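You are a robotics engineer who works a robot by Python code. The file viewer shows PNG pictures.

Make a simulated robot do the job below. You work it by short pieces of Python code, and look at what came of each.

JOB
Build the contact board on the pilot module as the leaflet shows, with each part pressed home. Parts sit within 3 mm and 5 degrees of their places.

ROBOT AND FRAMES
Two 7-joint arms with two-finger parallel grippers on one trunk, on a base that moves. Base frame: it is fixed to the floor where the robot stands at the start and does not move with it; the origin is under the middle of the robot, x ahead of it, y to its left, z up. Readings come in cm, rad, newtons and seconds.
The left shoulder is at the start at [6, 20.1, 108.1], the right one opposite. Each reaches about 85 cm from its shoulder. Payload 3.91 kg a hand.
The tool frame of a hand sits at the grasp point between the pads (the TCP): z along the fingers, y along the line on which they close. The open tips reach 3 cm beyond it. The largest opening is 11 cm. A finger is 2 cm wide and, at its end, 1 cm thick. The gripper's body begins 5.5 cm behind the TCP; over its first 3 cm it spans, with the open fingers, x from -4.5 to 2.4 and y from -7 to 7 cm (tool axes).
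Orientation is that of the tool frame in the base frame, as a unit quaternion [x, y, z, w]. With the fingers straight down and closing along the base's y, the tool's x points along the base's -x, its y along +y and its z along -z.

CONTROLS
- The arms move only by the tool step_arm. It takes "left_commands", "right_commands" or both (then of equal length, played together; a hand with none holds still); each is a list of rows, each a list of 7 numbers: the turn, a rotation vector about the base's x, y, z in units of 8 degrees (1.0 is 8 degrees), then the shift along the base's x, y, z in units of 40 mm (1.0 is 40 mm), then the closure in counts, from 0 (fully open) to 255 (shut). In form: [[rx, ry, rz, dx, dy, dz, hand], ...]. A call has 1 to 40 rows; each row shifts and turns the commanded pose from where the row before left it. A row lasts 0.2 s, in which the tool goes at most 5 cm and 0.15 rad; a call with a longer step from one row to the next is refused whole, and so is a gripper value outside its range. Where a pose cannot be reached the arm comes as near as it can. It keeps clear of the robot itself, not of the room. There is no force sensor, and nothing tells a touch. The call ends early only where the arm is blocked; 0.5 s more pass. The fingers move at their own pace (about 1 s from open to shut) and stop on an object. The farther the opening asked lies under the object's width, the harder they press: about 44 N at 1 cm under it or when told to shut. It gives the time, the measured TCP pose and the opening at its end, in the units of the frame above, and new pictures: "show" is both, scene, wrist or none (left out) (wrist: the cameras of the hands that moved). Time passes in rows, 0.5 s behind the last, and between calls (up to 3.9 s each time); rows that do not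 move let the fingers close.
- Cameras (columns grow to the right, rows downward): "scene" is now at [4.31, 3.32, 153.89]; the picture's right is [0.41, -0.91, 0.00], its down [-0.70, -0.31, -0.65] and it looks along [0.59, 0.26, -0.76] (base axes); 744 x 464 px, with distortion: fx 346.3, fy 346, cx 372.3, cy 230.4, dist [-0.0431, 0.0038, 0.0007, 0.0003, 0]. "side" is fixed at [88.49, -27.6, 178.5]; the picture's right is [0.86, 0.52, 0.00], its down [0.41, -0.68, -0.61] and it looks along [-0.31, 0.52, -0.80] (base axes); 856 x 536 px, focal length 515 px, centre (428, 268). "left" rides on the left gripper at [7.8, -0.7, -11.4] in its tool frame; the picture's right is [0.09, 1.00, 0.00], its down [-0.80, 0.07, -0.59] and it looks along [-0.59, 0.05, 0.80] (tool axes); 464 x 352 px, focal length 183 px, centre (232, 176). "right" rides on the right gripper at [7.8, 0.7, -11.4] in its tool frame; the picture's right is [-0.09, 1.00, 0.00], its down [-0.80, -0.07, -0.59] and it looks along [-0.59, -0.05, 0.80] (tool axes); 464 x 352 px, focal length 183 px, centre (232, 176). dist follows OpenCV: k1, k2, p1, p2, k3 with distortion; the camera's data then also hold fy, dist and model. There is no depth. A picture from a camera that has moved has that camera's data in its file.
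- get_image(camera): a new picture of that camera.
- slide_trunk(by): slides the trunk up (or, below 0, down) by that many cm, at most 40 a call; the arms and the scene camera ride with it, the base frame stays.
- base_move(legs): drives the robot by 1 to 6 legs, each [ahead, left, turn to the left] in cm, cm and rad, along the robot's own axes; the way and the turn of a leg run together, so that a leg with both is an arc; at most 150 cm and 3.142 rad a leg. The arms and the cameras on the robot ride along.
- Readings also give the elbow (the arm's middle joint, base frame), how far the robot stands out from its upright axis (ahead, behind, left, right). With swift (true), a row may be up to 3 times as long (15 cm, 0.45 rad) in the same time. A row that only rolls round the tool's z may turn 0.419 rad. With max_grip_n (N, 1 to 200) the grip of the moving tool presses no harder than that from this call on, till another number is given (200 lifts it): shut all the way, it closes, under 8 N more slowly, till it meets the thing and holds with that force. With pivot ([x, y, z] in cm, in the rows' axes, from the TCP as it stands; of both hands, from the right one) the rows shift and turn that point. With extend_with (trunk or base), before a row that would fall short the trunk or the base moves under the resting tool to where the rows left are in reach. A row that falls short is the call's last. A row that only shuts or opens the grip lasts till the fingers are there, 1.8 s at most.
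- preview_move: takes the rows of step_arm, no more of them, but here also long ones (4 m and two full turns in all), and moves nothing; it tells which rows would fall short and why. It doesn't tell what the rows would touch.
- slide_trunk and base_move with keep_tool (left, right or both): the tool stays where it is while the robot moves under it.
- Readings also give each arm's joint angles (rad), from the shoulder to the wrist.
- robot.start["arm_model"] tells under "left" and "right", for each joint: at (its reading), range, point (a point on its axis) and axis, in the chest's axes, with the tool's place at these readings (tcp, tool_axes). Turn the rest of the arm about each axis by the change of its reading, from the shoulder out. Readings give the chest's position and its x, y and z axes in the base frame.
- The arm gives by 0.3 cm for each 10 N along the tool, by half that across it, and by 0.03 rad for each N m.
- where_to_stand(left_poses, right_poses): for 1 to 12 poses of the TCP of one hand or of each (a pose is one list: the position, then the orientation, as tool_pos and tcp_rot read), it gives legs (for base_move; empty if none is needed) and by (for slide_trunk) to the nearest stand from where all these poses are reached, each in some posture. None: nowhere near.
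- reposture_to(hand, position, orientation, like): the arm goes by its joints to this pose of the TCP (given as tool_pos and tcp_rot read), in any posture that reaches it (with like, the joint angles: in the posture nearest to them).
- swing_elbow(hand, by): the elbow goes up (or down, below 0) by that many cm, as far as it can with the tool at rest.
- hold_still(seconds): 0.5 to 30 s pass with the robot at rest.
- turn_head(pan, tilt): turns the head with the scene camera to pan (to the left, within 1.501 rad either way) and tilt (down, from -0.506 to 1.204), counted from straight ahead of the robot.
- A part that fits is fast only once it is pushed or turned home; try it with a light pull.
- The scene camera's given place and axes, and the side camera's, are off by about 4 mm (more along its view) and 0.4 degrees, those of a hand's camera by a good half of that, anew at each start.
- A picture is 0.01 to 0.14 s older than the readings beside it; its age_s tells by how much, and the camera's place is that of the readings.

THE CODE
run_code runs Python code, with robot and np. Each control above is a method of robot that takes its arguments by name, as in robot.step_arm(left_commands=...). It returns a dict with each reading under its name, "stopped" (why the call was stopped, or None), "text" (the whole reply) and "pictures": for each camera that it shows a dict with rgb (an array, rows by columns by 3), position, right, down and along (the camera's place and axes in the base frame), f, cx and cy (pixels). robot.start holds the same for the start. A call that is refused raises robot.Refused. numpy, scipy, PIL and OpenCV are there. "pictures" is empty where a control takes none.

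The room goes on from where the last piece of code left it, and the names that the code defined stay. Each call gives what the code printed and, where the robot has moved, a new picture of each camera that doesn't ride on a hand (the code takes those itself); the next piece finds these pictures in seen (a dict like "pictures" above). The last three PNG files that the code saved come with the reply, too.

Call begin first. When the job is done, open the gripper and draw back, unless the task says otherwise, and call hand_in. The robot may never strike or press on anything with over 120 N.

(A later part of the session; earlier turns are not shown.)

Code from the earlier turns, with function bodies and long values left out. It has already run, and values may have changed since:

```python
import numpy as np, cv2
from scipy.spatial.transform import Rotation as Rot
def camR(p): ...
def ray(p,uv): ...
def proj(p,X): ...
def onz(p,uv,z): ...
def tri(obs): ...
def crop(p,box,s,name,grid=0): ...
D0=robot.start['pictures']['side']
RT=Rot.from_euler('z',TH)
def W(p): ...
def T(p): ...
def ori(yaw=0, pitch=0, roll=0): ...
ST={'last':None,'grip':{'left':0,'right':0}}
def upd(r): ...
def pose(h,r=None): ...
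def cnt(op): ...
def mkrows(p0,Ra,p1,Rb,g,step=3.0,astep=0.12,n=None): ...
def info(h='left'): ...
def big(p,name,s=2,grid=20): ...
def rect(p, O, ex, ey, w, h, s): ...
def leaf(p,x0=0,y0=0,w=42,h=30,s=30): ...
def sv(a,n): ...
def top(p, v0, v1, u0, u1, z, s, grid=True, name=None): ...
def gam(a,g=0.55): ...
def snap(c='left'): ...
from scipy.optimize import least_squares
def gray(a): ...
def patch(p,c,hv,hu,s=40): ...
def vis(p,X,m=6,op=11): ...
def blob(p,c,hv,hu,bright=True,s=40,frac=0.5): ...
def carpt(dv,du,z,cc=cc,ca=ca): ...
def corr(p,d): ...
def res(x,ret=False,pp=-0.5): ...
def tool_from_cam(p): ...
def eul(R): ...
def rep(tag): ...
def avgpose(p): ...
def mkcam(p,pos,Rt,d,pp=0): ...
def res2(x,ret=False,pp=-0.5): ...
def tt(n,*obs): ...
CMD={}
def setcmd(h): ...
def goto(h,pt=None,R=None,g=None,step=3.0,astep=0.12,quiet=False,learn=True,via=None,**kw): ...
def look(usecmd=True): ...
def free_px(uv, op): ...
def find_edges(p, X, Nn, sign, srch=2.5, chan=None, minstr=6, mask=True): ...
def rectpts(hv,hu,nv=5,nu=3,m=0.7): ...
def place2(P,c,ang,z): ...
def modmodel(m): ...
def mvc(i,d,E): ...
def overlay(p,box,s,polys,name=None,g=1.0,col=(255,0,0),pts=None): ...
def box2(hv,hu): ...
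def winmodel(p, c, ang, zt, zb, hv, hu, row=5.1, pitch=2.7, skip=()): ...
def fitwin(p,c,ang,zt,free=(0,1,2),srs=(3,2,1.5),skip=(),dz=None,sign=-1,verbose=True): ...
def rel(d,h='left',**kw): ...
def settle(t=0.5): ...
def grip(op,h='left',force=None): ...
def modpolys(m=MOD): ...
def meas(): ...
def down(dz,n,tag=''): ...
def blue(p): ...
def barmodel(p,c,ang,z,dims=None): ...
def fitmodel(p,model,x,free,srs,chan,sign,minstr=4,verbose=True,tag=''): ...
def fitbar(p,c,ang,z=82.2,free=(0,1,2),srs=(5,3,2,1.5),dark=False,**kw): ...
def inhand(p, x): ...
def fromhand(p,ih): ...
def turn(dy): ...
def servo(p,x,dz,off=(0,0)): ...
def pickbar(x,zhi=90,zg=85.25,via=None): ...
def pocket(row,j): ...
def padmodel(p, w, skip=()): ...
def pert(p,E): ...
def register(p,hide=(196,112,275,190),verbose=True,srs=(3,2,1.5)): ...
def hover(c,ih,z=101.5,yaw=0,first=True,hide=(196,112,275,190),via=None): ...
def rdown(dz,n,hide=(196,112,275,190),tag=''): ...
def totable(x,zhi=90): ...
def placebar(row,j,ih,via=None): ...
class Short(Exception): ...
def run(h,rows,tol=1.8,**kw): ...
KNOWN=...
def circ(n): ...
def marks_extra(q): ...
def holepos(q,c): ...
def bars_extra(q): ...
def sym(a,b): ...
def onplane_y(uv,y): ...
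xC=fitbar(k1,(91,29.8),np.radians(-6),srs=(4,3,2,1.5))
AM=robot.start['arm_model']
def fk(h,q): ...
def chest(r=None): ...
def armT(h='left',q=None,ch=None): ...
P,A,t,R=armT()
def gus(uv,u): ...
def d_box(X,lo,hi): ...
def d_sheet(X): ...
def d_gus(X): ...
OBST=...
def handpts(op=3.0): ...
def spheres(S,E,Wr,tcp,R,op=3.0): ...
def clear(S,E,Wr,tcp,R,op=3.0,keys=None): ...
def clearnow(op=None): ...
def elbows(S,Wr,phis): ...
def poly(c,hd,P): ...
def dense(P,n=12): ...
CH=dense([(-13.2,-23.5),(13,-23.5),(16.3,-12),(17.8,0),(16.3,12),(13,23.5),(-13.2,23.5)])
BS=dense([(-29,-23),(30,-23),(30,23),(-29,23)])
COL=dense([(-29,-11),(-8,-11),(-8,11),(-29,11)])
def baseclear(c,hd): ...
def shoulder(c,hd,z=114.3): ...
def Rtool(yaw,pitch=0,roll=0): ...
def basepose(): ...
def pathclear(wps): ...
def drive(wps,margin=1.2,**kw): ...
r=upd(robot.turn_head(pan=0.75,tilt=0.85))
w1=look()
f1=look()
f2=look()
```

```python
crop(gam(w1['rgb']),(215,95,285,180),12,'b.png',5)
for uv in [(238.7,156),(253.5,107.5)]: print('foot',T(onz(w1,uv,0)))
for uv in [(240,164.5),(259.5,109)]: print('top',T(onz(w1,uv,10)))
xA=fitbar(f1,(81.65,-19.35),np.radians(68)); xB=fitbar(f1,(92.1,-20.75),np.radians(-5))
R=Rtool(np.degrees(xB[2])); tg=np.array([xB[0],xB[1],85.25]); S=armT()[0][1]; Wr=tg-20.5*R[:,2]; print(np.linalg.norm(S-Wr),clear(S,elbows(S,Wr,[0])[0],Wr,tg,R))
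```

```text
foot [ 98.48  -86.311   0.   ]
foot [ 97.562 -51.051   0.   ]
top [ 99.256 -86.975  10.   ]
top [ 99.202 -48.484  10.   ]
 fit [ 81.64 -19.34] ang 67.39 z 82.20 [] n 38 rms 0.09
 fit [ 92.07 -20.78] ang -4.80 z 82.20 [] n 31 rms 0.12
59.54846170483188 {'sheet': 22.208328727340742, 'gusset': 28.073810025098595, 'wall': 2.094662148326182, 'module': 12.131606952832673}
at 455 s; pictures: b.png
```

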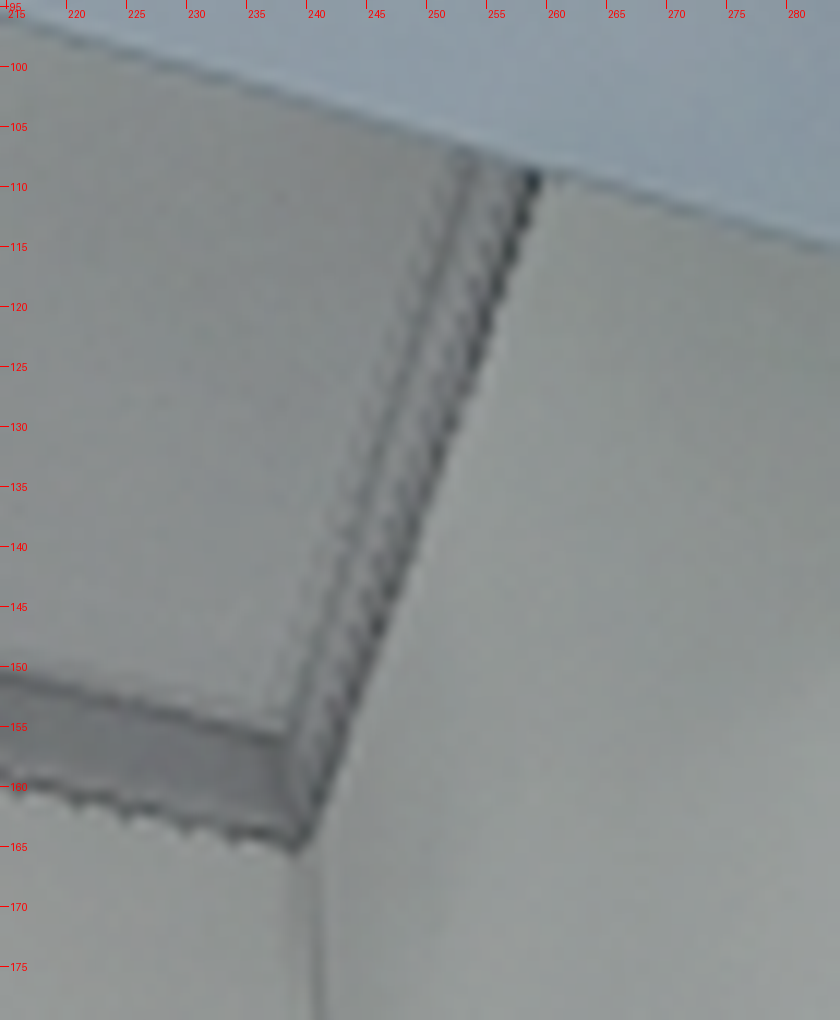

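```python
OBST['wall']=lambda X:99.0-X[:,0]
ih=pickbar(xB,via=[([88,-18,95],None)]); print(clearnow())
t=T(CMD['left'][0])
goto('left',[60,-15,106],ori(-55,0),via=[([t[0]-3,t[1],93],None),([78,-18,102],None)])
drive([(15,8,-55),(15,8,0)]); info(); print(clearnow())
```

```text
left at [ 91.87 -20.73  89.87] err [-0.2   0.05 -0.13] ypr [-4.7  0.1  0.2] op 4.48 q [ 0.54  1.09  0.34  0.89 -0.7   1.14  0.77] elb [ 73.   1. 124.]
hi fit [ 92.15 -20.93] ang -4.76 z 82.20 [] n 25 rms 0.18
lo fit [ 92.14 -20.77] ang -4.66 z 82.20 [] n 20 rms 0.19
last corr [-0.073  0.176]
pre fit [ 92.14 -20.82] ang -4.86 z 82.20 [] n 15 rms 0.18
[ 0.047  0.056  3.051 -0.069]
opening 1.09
held fit [ 92.18 -20.84] ang -4.44 z 82.20 [] n 15 rms 0.15
in hand [ 0.037 -0.008  3.042  0.441]
lifted fit [ 92.12 -20.76] ang -4.77 z 85.17 [] n 16 rms 0.16
in hand [ 0.018 -0.028  3.042  0.069]
{'sheet': 15.7, 'gusset': 20.9, 'wall': 1.8, 'module': 12.2}
left at [ 60.17 -14.96 105.97] err [ 0.17  0.04 -0.03] ypr [-54.9   0.1  -0.1] op 1.09 q [ 0.45  0.3   0.66  2.07 -0.63  1.01  0.6 ] elb [ 60.  12. 143.]
path clearance {'module': 4.3, 'legs': 5.2, 'stretch': 6.9, 'col': 12.7, 'cab': 4.1}
base [14.8  7.9] 0.1 {'module': 15.8, 'legs': 10.7, 'stretch': 20.1, 'col': 32.3, 'cab': 22.3} trunk 114.06
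left T [ 51.972  28.45  106.03 ] yaw 0.30 pitch 0.04 roll 0.23 open 1.09 q [0.445, 0.298, 0.663, 2.07, -0.634, 1.012, 0.599] elb [ 29.9  43.4 143.1]
{'sheet': 22.5, 'gusset': 23.1, 'wall': 42.3, 'module': 5.1}
at 474 s; pictures: scene, side, a.png
```

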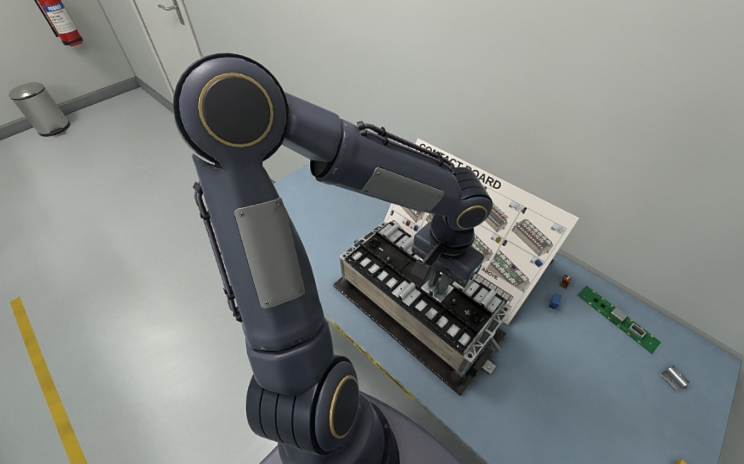

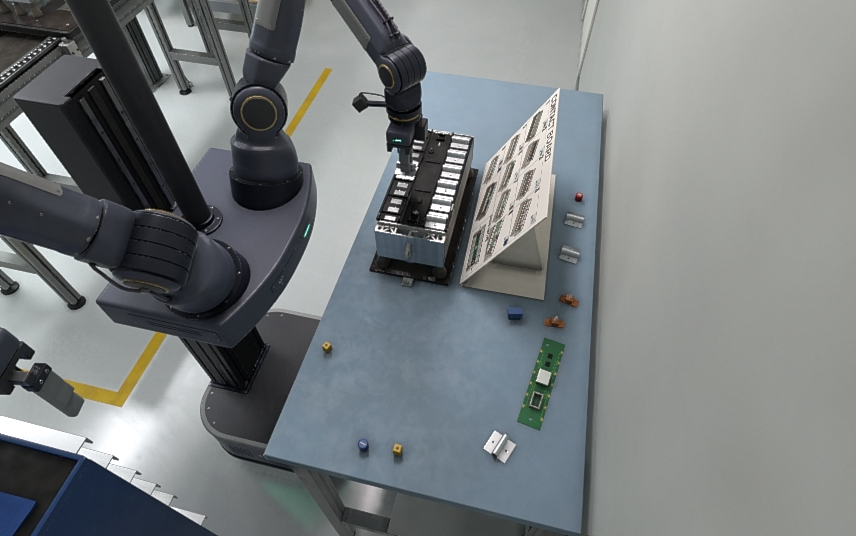

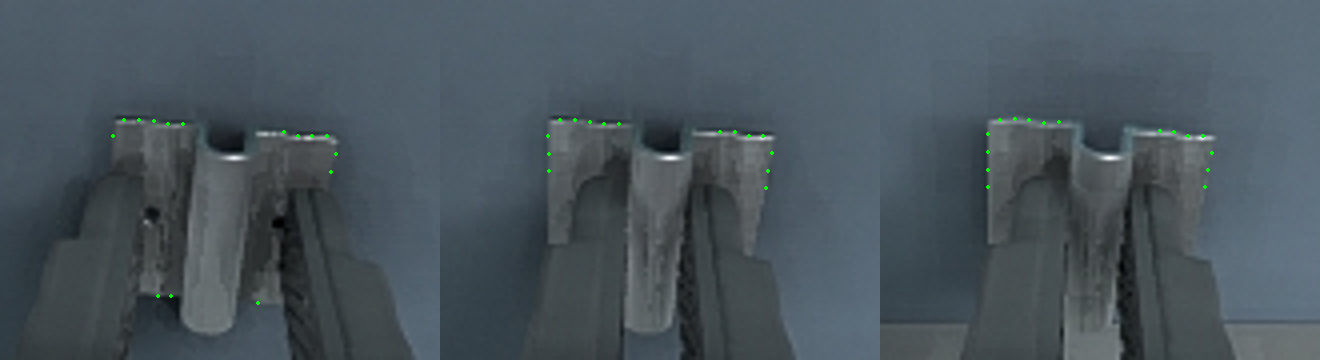

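```python
assert 0.9<ST['last']['left_opening']<1.3 and abs(basepose()[1])<3
c=pocket(-1,4)
placebar(-1,4,ih,via=[([c[0],c[1],104],ori(0,0))])
```

```text
left at [ 50.17  45.12 101.5 ] err [-0.04  0.11  0.  ] ypr [-0.3  0.2 -0. ] op 1.09 q [ 0.82  0.26  0.46  2.02 -0.6   0.84 -0.  ] elb [ 27.  45. 142.]
register [-0.09  0.06 -0.11] [-0.02 -0.   -0.03] n 84 rms 0.41 sd [0.02 0.02 0.03] tool [ 50.14  45.13 101.4 ]
hover corr [ 0.07 -0.12] [-0.08  0.16 -0.07]
register [-0.14  0.12 -0.1 ] [-0.    0.01  0.  ] n 76 rms 0.41 sd [0.02 0.02 0.03] tool [ 50.08  44.98 100.48]
hover corr [0.12 0.04] [-0.18  0.14 -0.13]
 cmd z 99.81 tool [50.24 45.05 99.73] dz -0.08 ypr [ 0.33  0.08 -0.04] op 1.09 n 70 rms 0.42
 cmd z 99.51 tool [50.27 44.98 99.45] dz -0.06 ypr [ 0.34 -0.05 -0.12] op 1.09 n 70 rms 0.41
 cmd z 99.21 tool [50.32 45.   99.27] dz 0.06 ypr [ 0.36 -0.02 -0.11] op 1.09 n 64 rms 0.40
 cmd z 98.76 tool [50.33 44.99 99.28] dz 0.51 ypr [0.4  0.1  0.04] op 1.09 n 64 rms 0.40
 cmd z 98.31 tool [50.31 44.97 99.28] dz 0.97 ypr [0.4  0.19 0.27] op 1.09 n 62 rms 0.43
seat err 0.03
opening 2.19
opening 5.98
register [-0.13  0.12 -0.07] [ 0.02  0.02 -0.04] n 97 rms 0.40 sd [0.02 0.02 0.03] tool [ 50.23  45.13 101.61]
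 fit [50.36 45.03] ang 0.62 z 96.21 [] n 38 rms 0.24
offset [0.094 0.017]
at 487 s; pictures: scene, side, b.png
```

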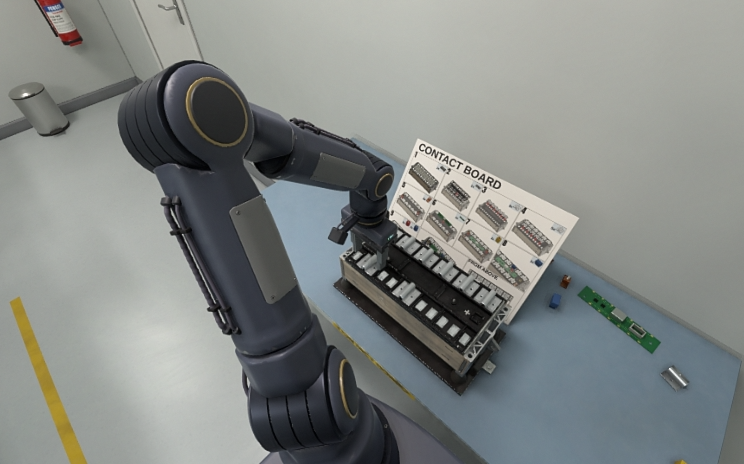

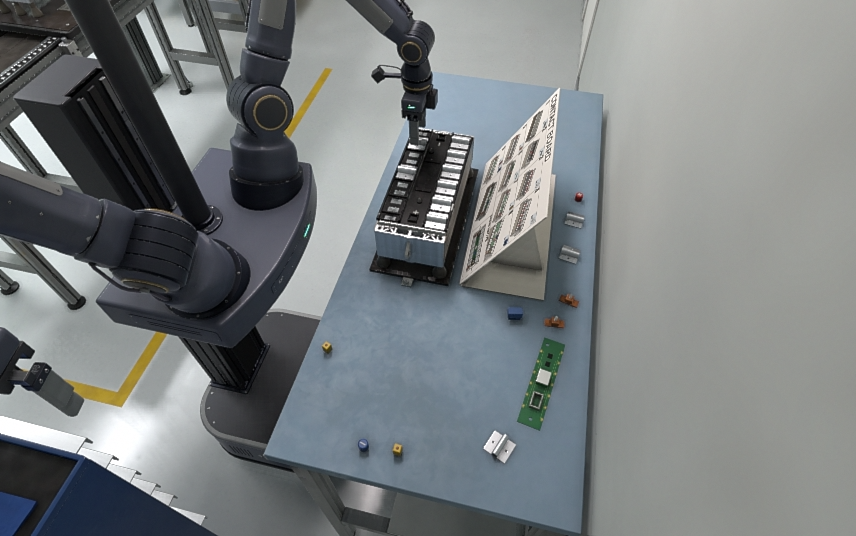

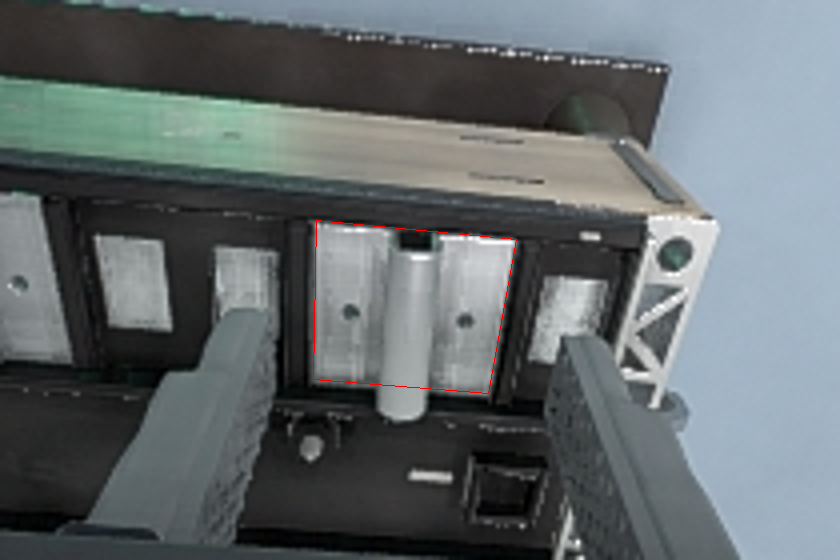

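```python
def tofar(pose_=(22,4,-55)):
    t=T(CMD['left'][0])
    goto('left',[52,28,106],ori(0,0),via=[([t[0],t[1],106],None)],quiet=True)
    drive([(15,8,pose_[2]),pose_])
def tohome():
    hd=basepose()[1]; c=basepose()[0]
    q=poly(c,hd,[(37,20)])[0]
    goto('left',[q[0],q[1],106],ori(hd,0),quiet=True)
    drive([(15,8,hd),(15,8,0)])
    assert abs(basepose()[1])<3
tofar()
ih=pickbar(xA,via=[([78,-19,100],ori(67,0))]); print(clearnow())
rel([-3,0,14],quiet=True)
tohome()
assert 0.9<ST['last']['left_opening']<1.3
c=pocket(-1,0)
placebar(-1,0,ih,via=[([c[0],c[1],104],ori(0,0))])
```

```text
path clearance {'module': 4.4, 'legs': 5.2, 'stretch': 7.0, 'col': 12.8, 'cab': 4.2}
base [21.8  4.5] -54.8 {'module': 4.3, 'legs': 6.1, 'stretch': 7.1, 'col': 13.0, 'cab': 4.6} trunk 114.11
left at [ 81.54 -19.51  90.29] err [-0.1  -0.17  0.29] ypr [67.5  0.1  0.2] op 2.99 q [ 0.38  0.88  0.11  1.37 -0.56  0.87  2.19] elb [ 69.   1. 131.]
hi fit [ 81.64 -19.3 ] ang 67.38 z 82.20 [] n 28 rms 0.18
lo fit [ 81.66 -19.19] ang 67.25 z 82.20 [] n 19 rms 0.14
last corr [-0.032  0.087]
pre fit [ 81.62 -19.3 ] ang 67.54 z 82.20 [] n 16 rms 0.15
[-0.155 -0.028  3.106  0.456]
opening 1.09
held fit [ 81.59 -19.19] ang 67.11 z 82.20 [] n 16 rms 0.26
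in hand [-0.1   -0.012  3.142 -0.002]
lifted fit [ 81.73 -19.26] ang 65.99 z 85.16 [] n 16 rms 0.33
in hand [-0.133 -0.017  3.142 -1.141]
{'sheet': 22.1, 'gusset': 25.1, 'wall': 10.2, 'module': 12.1}
path clearance {'module': 4.3, 'legs': 5.2, 'stretch': 7.1, 'col': 13.0, 'cab': 4.6}
base [15.1  7.9] 0.5 {'module': 15.6, 'legs': 10.9, 'stretch': 19.7, 'col': 32.0, 'cab': 22.2} trunk 114.17
left at [ 50.48  23.53 101.49] err [ 0.1   0.12 -0.01] ypr [-0.   0.1 -0.2] op 1.09 q [ 0.26  0.44  0.59  2.15 -0.77  0.89  0.86] elb [ 34.  42. 142.]
register [-0.05 -0.02 -0.05] [-0.08 -0.01  0.02] n 72 rms 0.31 sd [0.02 0.02 0.04] tool [ 50.39  23.47 101.44]
hover corr [-0.01 -0.04] [-0.08  0.08 -0.39]
register [-0.07 -0.06 -0.  ] [-0.14 -0.    0.09] n 64 rms 0.33 sd [0.02 0.02 0.04] tool [ 50.34  23.42 100.55]
hover corr [0.04 0.01] [-0.1   0.07 -0.4 ]
 cmd z 99.82 tool [50.38 23.37 99.84] dz 0.02 ypr [-0.17  0.05 -0.37] op 1.09 n 67 rms 0.37
 cmd z 99.52 tool [50.4  23.37 99.5 ] dz -0.03 ypr [-0.02  0.16 -0.38] op 1.09 n 68 rms 0.33
 cmd z 99.22 tool [50.47 23.39 99.4 ] dz 0.17 ypr [-0.04  0.27 -0.23] op 1.09 n 67 rms 0.36
 cmd z 98.77 tool [50.47 23.38 99.39] dz 0.61 ypr [-0.06  0.31 -0.15] op 1.09 n 68 rms 0.36
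 cmd z 98.32 tool [50.47 23.38 99.33] dz 1.00 ypr [-0.08  0.38 -0.07] op 1.1 n 69 rms 0.31
seat err -0.03
opening 2.21
opening 6.0
register [ 0.    0.01 -0.07] [-0.03 -0.01  0.  ] n 84 rms 0.31 sd [0.02 0.02 0.03] tool [ 50.46  23.38 101.68]
 fit [50.37 23.42] ang -0.27 z 96.21 [] n 38 rms 0.34
offset [0.096 0.011]
at 530 s; pictures: scene, side, a.png, b.png
```

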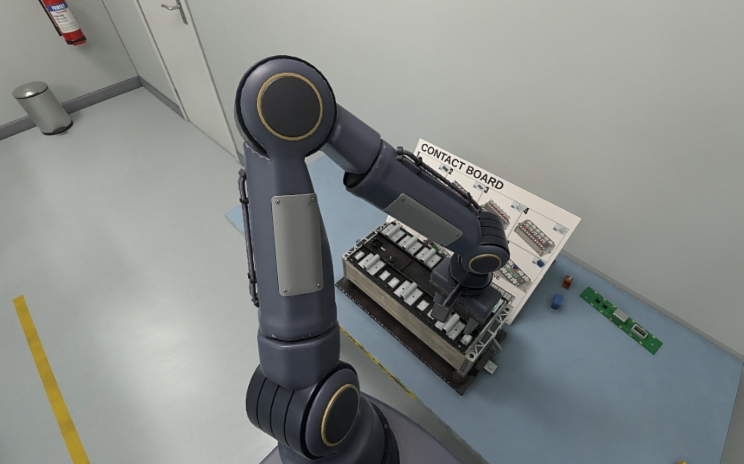

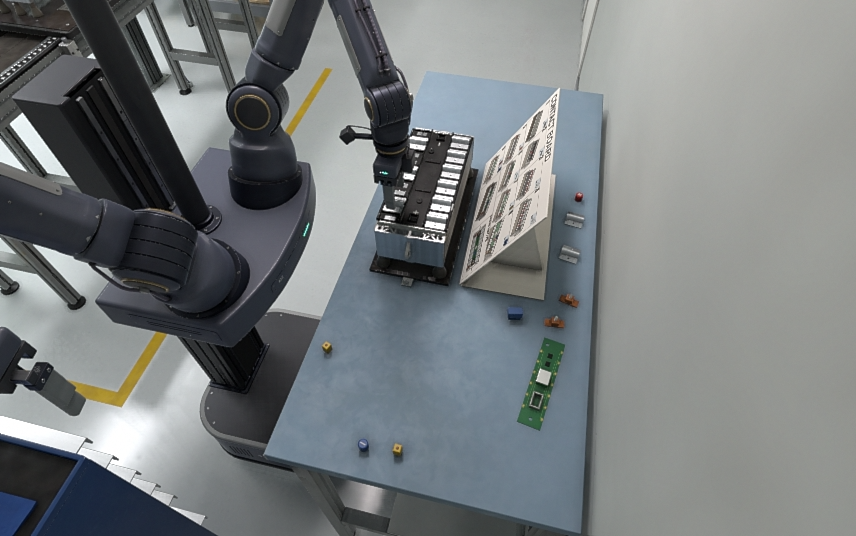

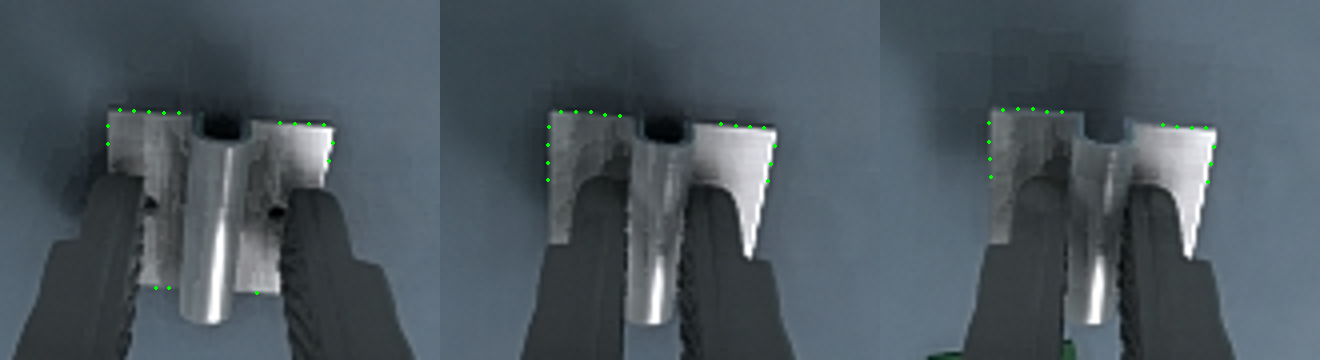

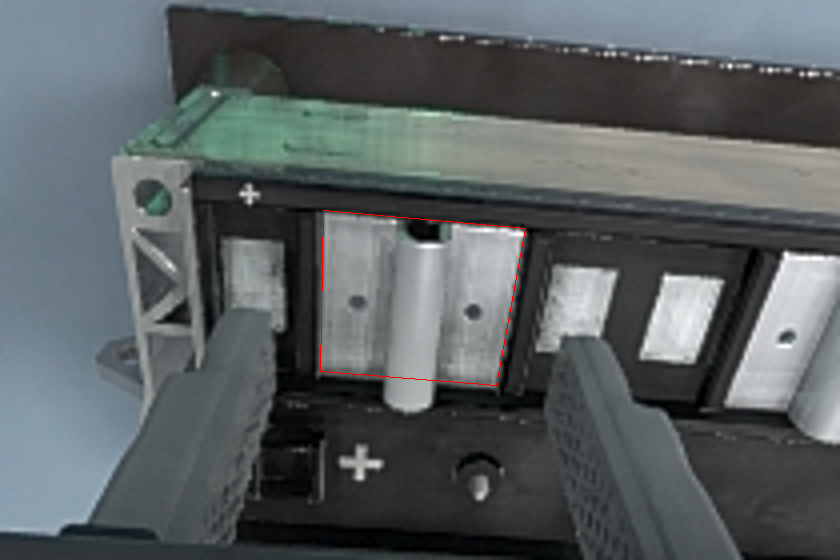

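```python
OBST['wall']=lambda X:99.0-X[:,0]
BASES=[]
for hd in range(-110,1,5):
    for u in np.arange(-2,84,1.5):
        vs=[v for v in np.arange(16,40,0.5) if min(baseclear((v,u),hd).values())>1.8]
        if vs: BASES.append((float(max(vs)),float(u),hd,shoulder((max(vs),u),hd)))
# keep the front in (u_s, v_s)
FR={}
for b in BASES:
    k=int(b[3][1]//3)
    if k not in FR or b[3][0]>FR[k][3][0]: FR[k]=b
FR=[FR[k] for k in sorted(FR)]
for b in FR[:28]: print(b[:3],b[3][:2].round(1),end=' | ')
def search(tg,yaw,pitches,offs,op=3.0,phis=(-40,-20,0,20,40),n=4,flip=False):
    out=[]
    for pit in pitches:
        R=Rtool(yaw,pit)
        for of in offs:
            tip=np.array([tg[0]+of*np.cos(np.radians(yaw)),tg[1]+of*np.sin(np.radians(yaw)),tg[2]-2.9+0.93*abs(np.sin(np.radians(pit)))]); t=tip-2.9*R[:,2]; Wr=t-20.5*R[:,2]
            for b in FR:
                Es=elbows(b[3],Wr,phis)
                if Es is None: continue
                for ph,E in zip(phis,Es):
                    c=clear(b[3],E,Wr,t,R,op,keys=('sheet','wall','gusset')); out.append((min(c.values()),pit,of,ph,b[:3],{k:round(v,1) for k,v in c.items()}))
    out.sort(key=lambda o:-o[0])
    for o in out[:n]: print('  %.1f'%o[0],o[1:])
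    return out
print()
print('C'); oC=search((91.16,30.19,85.25),-10,(0,-3,-6),(0,0.8))
print('D'); oD=search((91.6,41.89,85.25),-8,(0,-3,-6),(0,0.8))
print('C ends'); search((91.16,30.19,85.25),-100,(0,-20,-40,-50,-60),(0,),op=5.5)
print('D ends'); search((91.6,41.89,85.25),82,(0,-20,-40,-50,-60),(0,),op=5.5);
```

```text
(19.0, -2.0, -105) [ 36.8 -12.9] | (21.0, -0.5, -100) [39.7 -9.8] | (21.0, 1.0, -100) [39.7 -8.3] | (21.5, 4.0, -100) [40.2 -5.3] | (18.5, 4.0, -85) [39.  -0.1] | (24.5, 2.5, -75) [45.4  2. ] | (26.0, 2.5, -65) [46.7  5.7] | (26.0, 2.5, -60) [46.3  7.4] | (26.0, 2.5, -55) [45.8  9.2] | (24.0, 5.5, -55) [43.8 12.2] | (21.5, 17.5, -80) [42.3 15.2] | (22.0, 25.0, -90) [42.  19.1] | (22.0, 28.0, -90) [42.  22.1] | (22.0, 31.0, -90) [42.  25.1] | (22.0, 34.0, -90) [42.  28.1] | (22.0, 37.0, -90) [42.  31.1] | (22.0, 40.0, -90) [42.  34.1] | (22.0, 43.0, -90) [42.  37.1] | (22.0, 46.0, -90) [42.  40.1] | (22.0, 49.0, -90) [42.  43.1] | (22.0, 52.0, -90) [42.  46.1] | (22.0, 55.0, -90) [42.  49.1] | (22.0, 58.0, -90) [42.  52.1] | (23.0, 62.5, -95) [42.5 54.9] | (21.0, 55.0, -60) [41.3 59.9] | (24.0, 62.5, -75) [44.9 62. ] | (27.5, 62.5, -65) [48.2 65.7] | (29.0, 64.0, -65) [49.7 67.2] | 
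C
  1.6 (0, 0, 40, (29.0, 64.0, -65), {'sheet': 1.6, 'gusset': 3.2, 'wall': 2.3})
  1.5 (-3, 0, -40, (26.0, 2.5, -65), {'sheet': 2.1, 'gusset': 4.7, 'wall': 1.5})
  1.5 (-3, 0, -20, (26.0, 2.5, -65), {'sheet': 2.1, 'gusset': 4.7, 'wall': 1.5})
  1.5 (-3, 0, 0, (26.0, 2.5, -65), {'sheet': 1.7, 'gusset': 3.7, 'wall': 1.5})
D
  2.0 (0, 0, 20, (27.5, 62.5, -65), {'sheet': 2.5, 'gusset': 2.8, 'wall': 2.0})
  2.0 (0, 0, 40, (27.5, 62.5, -65), {'sheet': 2.6, 'gusset': 2.8, 'wall': 2.0})
  2.0 (0, 0, 0, (29.0, 64.0, -65), {'sheet': 2.1, 'gusset': 2.8, 'wall': 2.0})
  2.0 (0, 0, 20, (29.0, 64.0, -65), {'sheet': 2.8, 'gusset': 2.8, 'wall': 2.0})
C ends
  1.5 (0, 0, 40, (29.0, 64.0, -65), {'sheet': 1.6, 'gusset': 3.1, 'wall': 1.5})
  1.5 (0, 0, -20, (26.0, 2.5, -60), {'sheet': 1.5, 'gusset': 3.1, 'wall': 1.5})
  1.5 (0, 0, -20, (26.0, 2.5, -65), {'sheet': 1.5, 'gusset': 3.1, 'wall': 1.5})
  1.4 (0, 0, -40, (26.0, 2.5, -65), {'sheet': 1.4, 'gusset': 3.1, 'wall': 1.5})
D ends
  1.2 (0, 0, 0, (22.0, 43.0, -90), {'sheet': 1.3, 'gusset': 4.0, 'wall': 1.2})
  1.2 (0, 0, 0, (22.0, 46.0, -90), {'sheet': 1.3, 'gusset': 4.0, 'wall': 1.2})
  1.2 (0, 0, 0, (22.0, 49.0, -90), {'sheet': 1.3, 'gusset': 4.0, 'wall': 1.2})
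  1.2 (0, 0, 0, (22.0, 52.0, -90), {'sheet': 1.3, 'gusset': 4.0, 'wall': 1.2})
at 530 s; pictures: none, as the robot has not moved
```

```python
tofar((22,4,-62))
sd=robot.get_image(camera='side')['pictures']['side']
c,hd=basepose()
polys=[np.c_[poly(c,hd,np.vstack([BS,BS[:1]])),np.full(len(BS)+1,z)] for z in (25,)]+[np.c_[poly(c,hd,np.vstack([CH,CH[:1]])),np.full(len(CH)+1,z)] for z in (chest()[0][2]-23.5,chest()[0][2]-17.4)]
polys+=[[[v,u,0],[v,u,78]] for v in(41.5,46) for u in(-25.7,-30.3)]
overlay(sd,(100,160,420,536),3.3,polys,'a.png',g=0.8)
```

```text
path clearance {'module': 4.8, 'legs': 5.1, 'stretch': 8.6, 'col': 11.2, 'cab': 4.2}
base [21.9  3.9] -62.0 {'module': 4.8, 'legs': 5.4, 'stretch': 8.7, 'col': 11.3, 'cab': 4.2} trunk 114.09
at 536 s; pictures: scene, side, a.png
```

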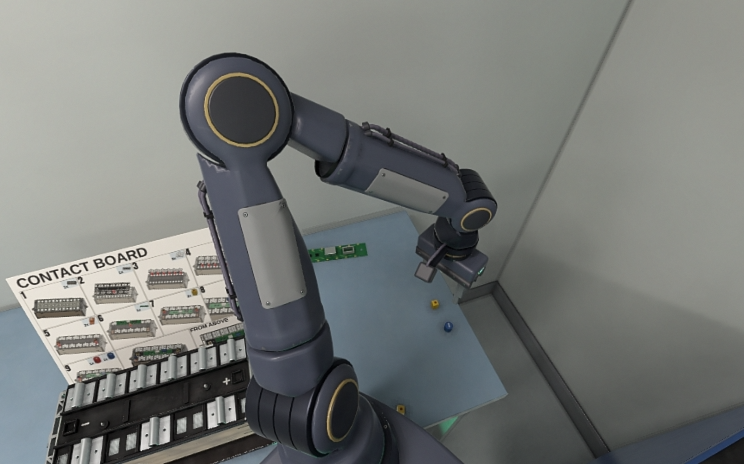

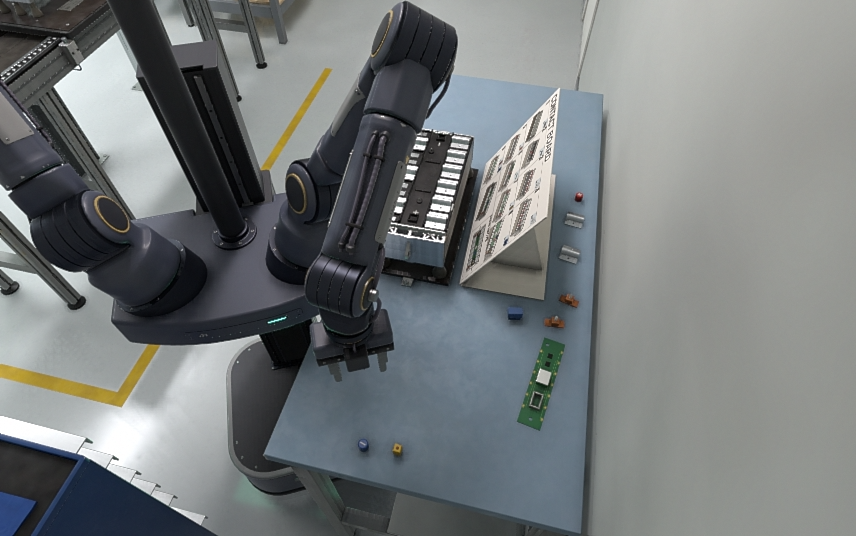

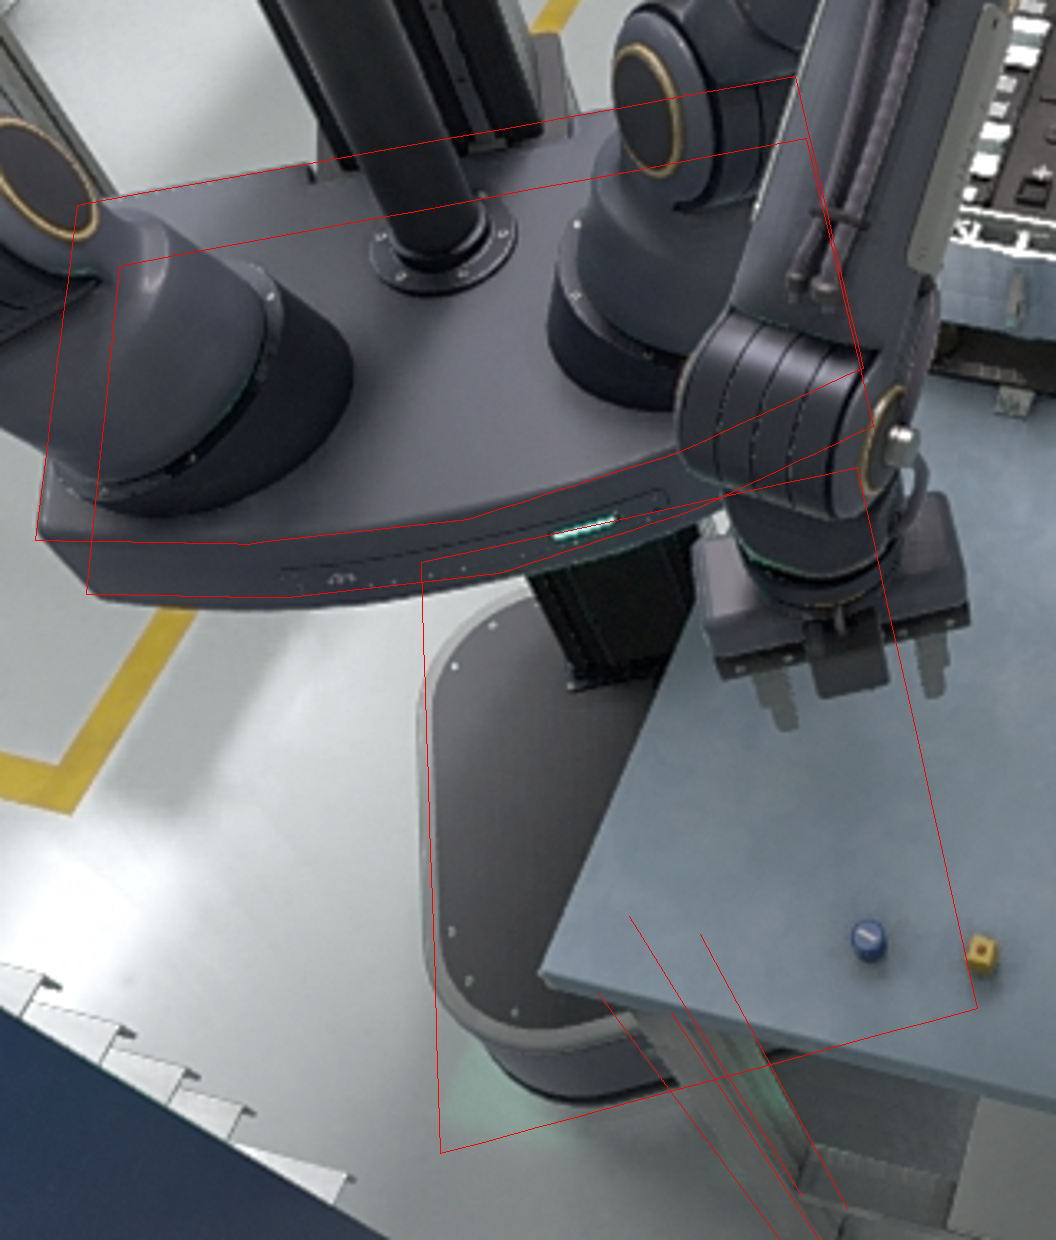

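```python
def rrect(x0,x1,y,r):
    P=[]
    for cx,cy,a0 in[(x1-r,y-r,0),(x0+r,y-r,90),(x0+r,-y+r,180),(x1-r,-y+r,270)]:
        P+=[(cx+r*np.cos(a),cy+r*np.sin(a)) for a in np.radians(np.linspace(a0,a0+90,6))]
    return P
BS=dense(rrect(-27,25.3,24,8),6); BS=np.vstack([BS,dense([(-20,-24),(18,-24),(18,24),(-20,24)],20),dense([(-27,-16),(25.3,-16),(25.3,16),(-27,16)],16)])
CH=dense([(-13.2,-23.5),(13.3,-23.5),(16.8,-12),(18.5,0),(16.8,12),(13.3,23.5),(-13.2,23.5)],20)
def baseclear(c,hd):
    ch=np.c_[poly(c,hd,CH),np.full(len(CH),93)]; bs=np.c_[poly(c,hd,BS),np.full(len(BS),15)]; col=poly(c,hd,COL)
    legs=min(d_box(bs,[41.5,u-2.5,0],[96,u+2.5,80]).min() for u in(-27.2,95))
    return dict(module=OBST['module'](ch).min(),legs=legs,stretch=65-bs[:,0].max(),col=39.2-col[:,0].max(),cab=d_box(bs,[-50,-88,0],[18.5,-37.5,97]).min())
BASES=[]
for hd in range(-95,-30,5):
    for u in list(np.arange(-4,8,1.0))+list(np.arange(56,76,1.0)):
        vs=[v for v in np.arange(20,40,0.5) if min(baseclear((v,u),hd).values())>2.3 and baseclear((v-4,u),hd)['module']>1]
        if vs: BASES.append((float(max(vs)),float(u),hd,shoulder((max(vs),u),hd)))
FR={}
for b in BASES:
    k=int(b[3][1]//2)
    if k not in FR or b[3][0]>FR[k][3][0]: FR[k]=b
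FR=[FR[k] for k in sorted(FR)]
for b in FR: print(b[:3],b[3][:2].round(1),end=' | ')
print()
for nm,tg,yaw in [('C',(91.16,30.19,85.25),-10),('D',(91.6,41.89,85.25),-8),('red',(92,49.4,85.6),0)]:
    R=Rtool(yaw); tg=np.array(tg); Wr=tg-20.5*R[:,2]; print(nm)
    for b in FR:
        Es=elbows(b[3],Wr,(-40,-20,0,20,40))
        if Es is not None:
            cl=np.array([clear(b[3],E,Wr,tg,R,keys=('sheet',))['sheet'] for E in Es])
            if cl[2]>0.9: print('  ',b[:3],cl.round(1))
```

```text
(21.5, 3.0, -95) [41.  -4.6] | (22.5, 0.0, -80) [43.3 -2.3] | (25.0, 0.0, -75) [45.9 -0.5] | (26.0, -1.0, -70) [46.8  0.3] | (27.0, -1.0, -65) [47.7  2.2] | (27.0, 0.0, -60) [47.3  4.9] | (27.0, 0.0, -55) [46.8  6.7] | (27.0, 0.0, -50) [46.1  8.4] | (27.0, 0.0, -45) [45.3 10. ] | (25.0, 2.0, -45) [43.3 12. ] | (23.0, 4.0, -45) [41.3 14. ] | (21.0, 6.0, -45) [39.3 16. ] | (20.5, 5.0, -35) [36.8 18.1] | (20.5, 7.0, -35) [36.8 20.1] | (22.0, 57.0, -95) [41.5 49.4] | (21.5, 56.0, -90) [41.6 50.1] | (21.5, 58.0, -90) [41.6 52.1] | (22.5, 63.0, -95) [42.  55.4] | (22.5, 64.0, -95) [42.  56.4] | (21.5, 64.0, -90) [41.6 58.1] | (21.5, 62.0, -75) [42.4 61.5] | (24.0, 62.0, -70) [44.8 63.3] | (25.5, 62.0, -65) [46.2 65.2] | (27.5, 63.0, -60) [47.8 67.9] | (28.5, 63.0, -55) [48.3 69.7] | (29.0, 64.0, -55) [48.8 70.7] | (30.0, 64.0, -50) [49.1 72.4] | (31.0, 65.0, -45) [49.3 75. ] | (31.0, 66.0, -45) [49.3 76. ] | (30.5, 67.0, -40) [47.9 78.6] | (31.0, 67.0, -35) [47.3 80.1] | (29.0, 69.0, -35) [45.3 82.1] | (26.5, 71.0, -35) [42.8 84.1] | (23.5, 73.0, -35) [39.8 86.1] | (20.5, 75.0, -35) [36.8 88.1] | 
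C
   (27.0, -1.0, -65) [ 1.6  1.5  0.9 -0.  -1.3]
   (27.0, 0.0, -60) [ 1.6  1.6  1.1  0.2 -1.1]
   (27.0, 0.0, -55) [ 1.5  1.5  1.1  0.2 -1. ]
   (27.0, 0.0, -50) [ 1.4  1.5  1.1  0.2 -1. ]
   (27.0, 0.0, -45) [ 1.2  1.3  1.   0.2 -1. ]
D
   (22.0, 57.0, -95) [-0.4  0.6  1.1  1.1  0.5]
   (21.5, 56.0, -90) [-0.4  0.6  1.1  1.2  0.5]
   (21.5, 58.0, -90) [-0.5  0.5  1.1  1.2  0.6]
   (22.5, 63.0, -95) [-0.7  0.4  1.   1.2  0.8]
   (22.5, 64.0, -95) [-0.8  0.4  1.   1.2  0.8]
   (24.0, 62.0, -70) [-0.8  0.5  1.3  1.8  1.6]
   (25.5, 62.0, -65) [-0.7  0.6  1.5  2.   2. ]
   (27.5, 63.0, -60) [-0.7  0.7  1.7  2.3  2.4]
   (28.5, 63.0, -55) [-0.8  0.6  1.6  2.3  2.5]
   (29.0, 64.0, -55) [-0.8  0.6  1.7  2.4  2.6]
   (30.0, 64.0, -50) [-0.9  0.5  1.6  2.3  2.6]
   (31.0, 65.0, -45) [-1.2  0.3  1.4  2.1  2.4]
   (31.0, 66.0, -45) [-1.3  0.2  1.3  1.9  2.3]
red
   (22.0, 57.0, -95) [0.5 1.4 1.7 1.5 0.6]
   (21.5, 56.0, -90) [0.5 1.4 1.7 1.5 0.7]
   (21.5, 58.0, -90) [0.4 1.4 1.7 1.6 0.8]
   (22.5, 63.0, -95) [0.3 1.3 1.8 1.7 1. ]
   (22.5, 64.0, -95) [0.2 1.3 1.8 1.8 1.1]
   (21.5, 64.0, -90) [-0.   1.1  1.6  1.7  1. ]
   (21.5, 62.0, -75) [-0.1  1.1  1.7  1.9  1.3]
   (24.0, 62.0, -70) [0.3 1.5 2.2 2.5 2.1]
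   (25.5, 62.0, -65) [0.4 1.7 2.4 2.8 2.5]
   (27.5, 63.0, -60) [0.4 1.8 2.7 3.1 3.1]
   (28.5, 63.0, -55) [0.4 1.7 2.7 3.2 3.2]
   (29.0, 64.0, -55) [0.4 1.7 2.7 3.3 3.3]
   (30.0, 64.0, -50) [0.3 1.7 2.7 3.3 3.4]
   (31.0, 65.0, -45) [0.  1.5 2.5 3.2 3.4]
   (31.0, 66.0, -45) [-0.1  1.4  2.5  3.1  3.4]
   (30.5, 67.0, -40) [-0.5  1.   2.   2.6  2.7]
   (31.0, 67.0, -35) [-0.8  0.6  1.6  2.2  2.4]
at 536 s; pictures: none, as the robot has not moved
```

```python
def swivel(S,E,Wr):
    d=Wr-S; n=d/np.linalg.norm(d); up=np.array([0,0,1.])-n*n[2]; up/=np.linalg.norm(up); lf=np.cross(up,n); e=E-S
    return np.degrees(np.arctan2(e@lf,e@up))
def swnow():
    P=armT()[0]; return swivel(P[1],P[3],P[5])
def ik(t,R,phi,q0=None):
    q0=np.array(ST['last']['left_joint angles']) if q0 is None else q0
    def f(q):
        P,A,tt_,RR=armT('left',q); return np.r_[tt_-t,20*Rot.from_matrix(RR@R.T).as_rotvec(),0.2*(swivel(P[1],P[3],P[5])-phi)]
    rg=np.array(AM['left']['range']); s=least_squares(f,np.clip(q0,rg[:,0]+.01,rg[:,1]-.01),bounds=(rg[:,0],rg[:,1])); return s.x,np.abs(s.fun).max()
def predclear(t,R,phi,op):
    S=armT()[0][1]; Wr=t-20.5*R[:,2]; Es=elbows(S,Wr,[phi])
    if Es is None: return {'reach':-1}
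    return clear(S,Es[0],Wr,t,R,op)
def interp(a,b,ds=2.5,da=12):
    a=np.array(a,float);b=np.array(b,float); n=int(max(1,np.ceil(np.linalg.norm(b[:3]-a[:3])/ds),np.ceil(np.abs(b[3:]-a[3:]).max()/da)))
    return [a+(b-a)*(i+1)/n for i in range(n)]
def simpath(wps,phi,op=3):
    for a,b in zip(wps[:-1],wps[1:]):
        m={}
        for x in interp(a,b,1.5,6):
            for k,v in predclear(x[:3],Rtool(x[3],x[4]),phi,op).items(): m[k]=min(m.get(k,99),round(v,1))
        print(b,m)
def cur5():
    e=eul(CMD['left'][1]); return np.r_[T(CMD['left'][0]),e[0],e[1]]
def guarded(wps,lim=0.8):
    for b in wps:
        m={}
        for x in interp(cur5(),b):
            op=ST['last']['left_opening']; c=predclear(x[:3],Rtool(x[3],x[4]),swnow(),op)
            if min(c.values())<lim: print('would be too close',x,c,'swivel',swnow()); raise Short('guard')
            r=goto('left',x[:3],ori(x[3],x[4]),step=1.3,astep=0.08,quiet=True)
            err=np.linalg.norm(T(pose('left')[0])-x[:3])
            if err>0.55: print('off by',err); raise Short('dev')
            for k,v in clearnow().items(): m[k]=min(m.get(k,99),v)
        print('at',np.round(b,1),m,'swivel %.0f'%swnow(),'q',np.round(ST['last']['left_joint angles'],2))
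drive([(22,1,-58),(26.7,0.2,-58)],margin=1.5)
goto('left',[86,0,102],ori(-60,0),g=cnt(3.0),via=[([70,-10,106],None)]); print(swnow())
q,e=ik(np.array([86,0,102.]),Rtool(-60),-15); print(q,e)
pathC=[(86,0,102,-60,0),(90.5,3,96,-100,0),(90.8,30.2,93,-100,0),(90.8,30.2,87.5,-100,0),(90.4,30.2,87.5,-55,0),(91.0,30.2,87.3,-10,-2),(91.16,30.19,85.25,-10,-2)]
simpath(pathC,-15); simpath(pathC,0)
```

```text
path clearance {'module': 2.6, 'legs': 3.7, 'stretch': 7.6, 'col': 7.4, 'cab': 7.0}
base [26.9  0.5] -57.9 {'module': 2.3, 'legs': 4.0, 'stretch': 7.4, 'col': 7.2, 'cab': 7.5} trunk 114.24
left at [ 85.82  -0.06 101.94] err [-0.18 -0.06 -0.06] ypr [-60.2   0.2  -0.2] op 2.98 q [ 1.03  0.26  0.31  1.81 -0.43  0.89 -0.53] elb [ 65.  12. 142.]
19.684760875760848
[-0.117  0.499 -1.181  1.801  0.341  0.861 -1.171] 5.684341886080802e-14
(90.5, 3, 96, -100, 0) {'sheet': 4.0, 'gusset': 13.9, 'wall': 2.2, 'module': 13.2}
(90.8, 30.2, 93, -100, 0) {'sheet': 2.8, 'gusset': 4.4, 'wall': 1.9, 'module': 13.2}
(90.8, 30.2, 87.5, -100, 0) {'sheet': 2.3, 'gusset': 3.4, 'wall': 1.9, 'module': 13.2}
(90.4, 30.2, 87.5, -55, 0) {'sheet': 2.0, 'gusset': 3.3, 'wall': 1.4, 'module': 13.2}
(91.0, 30.2, 87.3, -10, -2) {'sheet': 2.1, 'gusset': 4.0, 'wall': 1.2, 'module': 13.2}
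(91.16, 30.19, 85.25, -10, -2) {'sheet': 1.9, 'gusset': 4.6, 'wall': 1.9, 'module': 13.2}
(90.5, 3, 96, -100, 0) {'sheet': 4.0, 'gusset': 13.9, 'wall': 2.2, 'module': 13.2}
(90.8, 30.2, 93, -100, 0) {'sheet': 2.8, 'gusset': 4.4, 'wall': 1.9, 'module': 13.2}
(90.8, 30.2, 87.5, -100, 0) {'sheet': 2.0, 'gusset': 3.4, 'wall': 1.9, 'module': 13.2}
(90.4, 30.2, 87.5, -55, 0) {'sheet': 1.8, 'gusset': 3.3, 'wall': 1.4, 'module': 13.2}
(91.0, 30.2, 87.3, -10, -2) {'sheet': 1.8, 'gusset': 3.8, 'wall': 1.2, 'module': 13.2}
(91.16, 30.19, 85.25, -10, -2) {'sheet': 1.5, 'gusset': 3.6, 'wall': 1.9, 'module': 13.2}
at 542 s; pictures: scene, side
```

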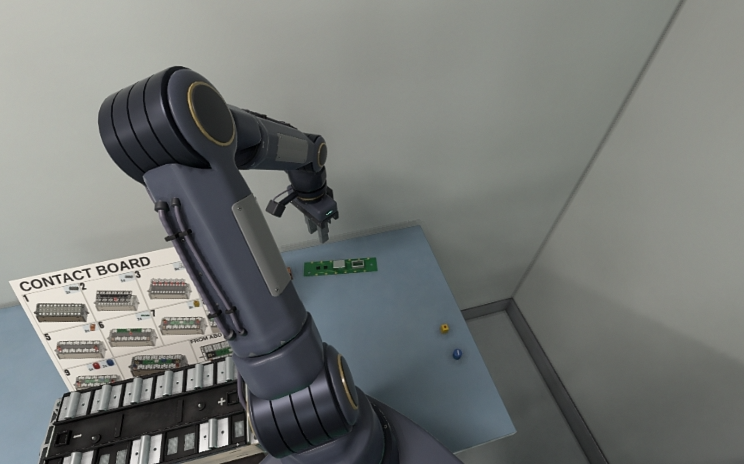

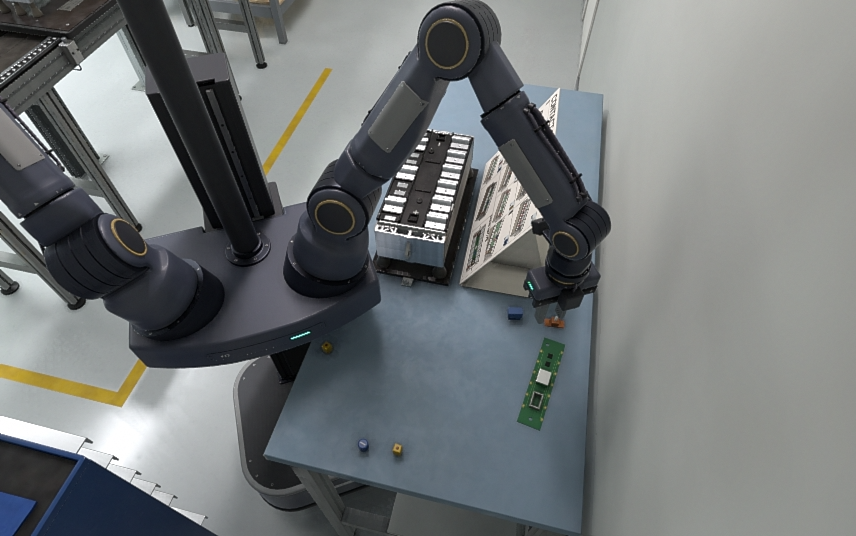

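```python
def setswivel(phi,stepdeg=12):
    t=T(CMD['left'][0]); R=(RT.inv()*CMD['left'][1]).as_matrix(); ph0=swnow(); n=int(np.ceil(abs(phi-ph0)/stepdeg))
    pos=CMD['left'][0].copy(); quat=CMD['left'][1].as_quat()
    for i in range(n):
        q,e=ik(t,R,ph0+(phi-ph0)*(i+1)/n); assert e<0.05
        q0=np.array(ST['last']['left_joint angles']); dev=np.linalg.norm(armT('left',(q+q0)/2)[2]-t)
        r=upd(robot.reposture_to(hand='left',position=pos.tolist(),orientation=quat.tolist(),like=q.tolist()))
        print('dev %.1f'%dev,'swivel %.0f'%swnow(),np.round(r['left_joint angles'],2),r['stopped'])
    settle(); setcmd('left')
goto('left',[80,-4,102],ori(-70,0))
setswivel(-15)
guarded([(88,0,98,-100,0),(90.5,6,96,-100,0)])
```

```text
left at [ 80.09  -3.96 102.1 ] err [0.09 0.04 0.1 ] ypr [-70.    0.1  -0.1] op 2.98 q [ 0.92  0.19  0.35  1.99 -0.49  0.83 -0.49] elb [ 63.  12. 144.]
dev 0.4 swivel 13 [ 0.31  0.2  -0.34  1.98 -0.3   0.78 -0.65] None
dev 0.4 swivel 3 [-0.15  0.27 -0.88  1.99 -0.08  0.76 -0.85] None
dev 0.3 swivel -4 [-0.32  0.36 -1.12  1.99  0.09  0.76 -1.  ] None
dev 0.3 swivel -13 [-0.43  0.47 -1.31  1.99  0.31  0.78 -1.19] None
at [  88    0   98 -100    0] {'sheet': 5.7, 'gusset': 15.2, 'wall': 4.6, 'module': 13.2} swivel -12 q [ 0.13  0.53 -0.92  1.75  0.3   0.78 -1.84]
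at [  90.5    6.    96.  -100.     0. ] {'sheet': 5.4, 'gusset': 13.8, 'wall': 2.2, 'module': 13.2} swivel -15 q [ 0.34  0.57 -0.88  1.68  0.38  0.78 -2.02]
at 555 s; pictures: scene, side
```

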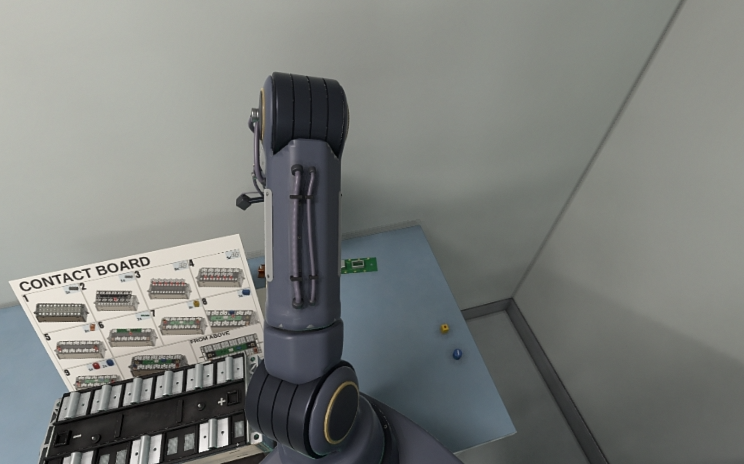

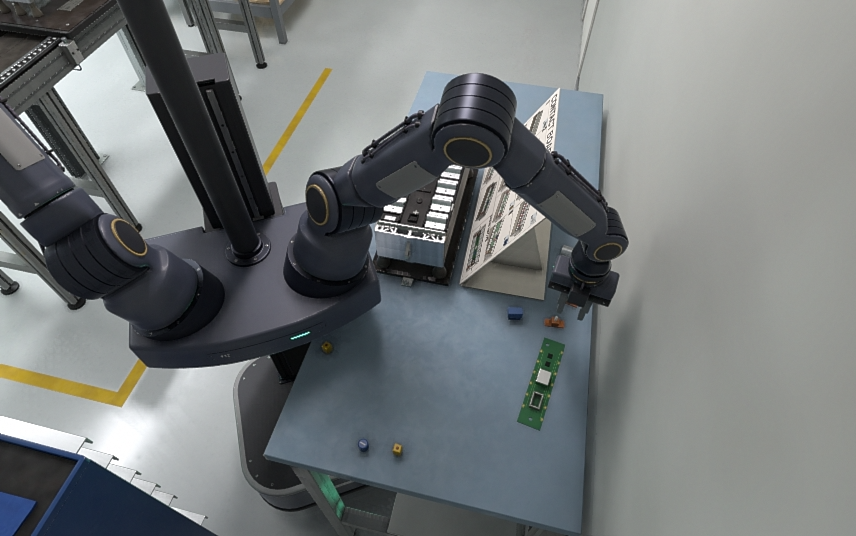

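```python
guarded([(90.6,18,94,-100,0),(90.8,30.2,93,-100,0)]); settle()
p=look(); xC=fitbar(p,xC[:2],xC[2]); big(p,'a.png',2)
guarded([(90.8,30.2,89.5,-100,0)]); settle()
crop(robot.get_image(camera='side')['pictures']['side'],(470,80,630,300),5,'b.png')
```

```text
at [  90.6   18.    94.  -100.     0. ] {'sheet': 2.8, 'gusset': 5.5, 'wall': 2.0, 'module': 13.1} swivel -17 q [ 0.73  0.57 -0.76  1.61  0.44  0.78 -2.34]
at [  90.8   30.2   93.  -100.     0. ] {'sheet': 2.9, 'gusset': 4.3, 'wall': 1.8, 'module': 13.1} swivel -23 q [ 1.08  0.66 -0.69  1.39  0.53  0.9  -2.6 ]
 fit [91.23 30.06] ang -10.81 z 82.20 [] n 34 rms 0.25
at [  90.8   30.2   89.5 -100.     0. ] {'sheet': 3.5, 'gusset': 4.0, 'wall': 1.8, 'module': 13.2} swivel -25 q [ 1.1   0.74 -0.68  1.38  0.6   0.85 -2.63]
at 565 s; pictures: scene, side, a.png, b.png
```

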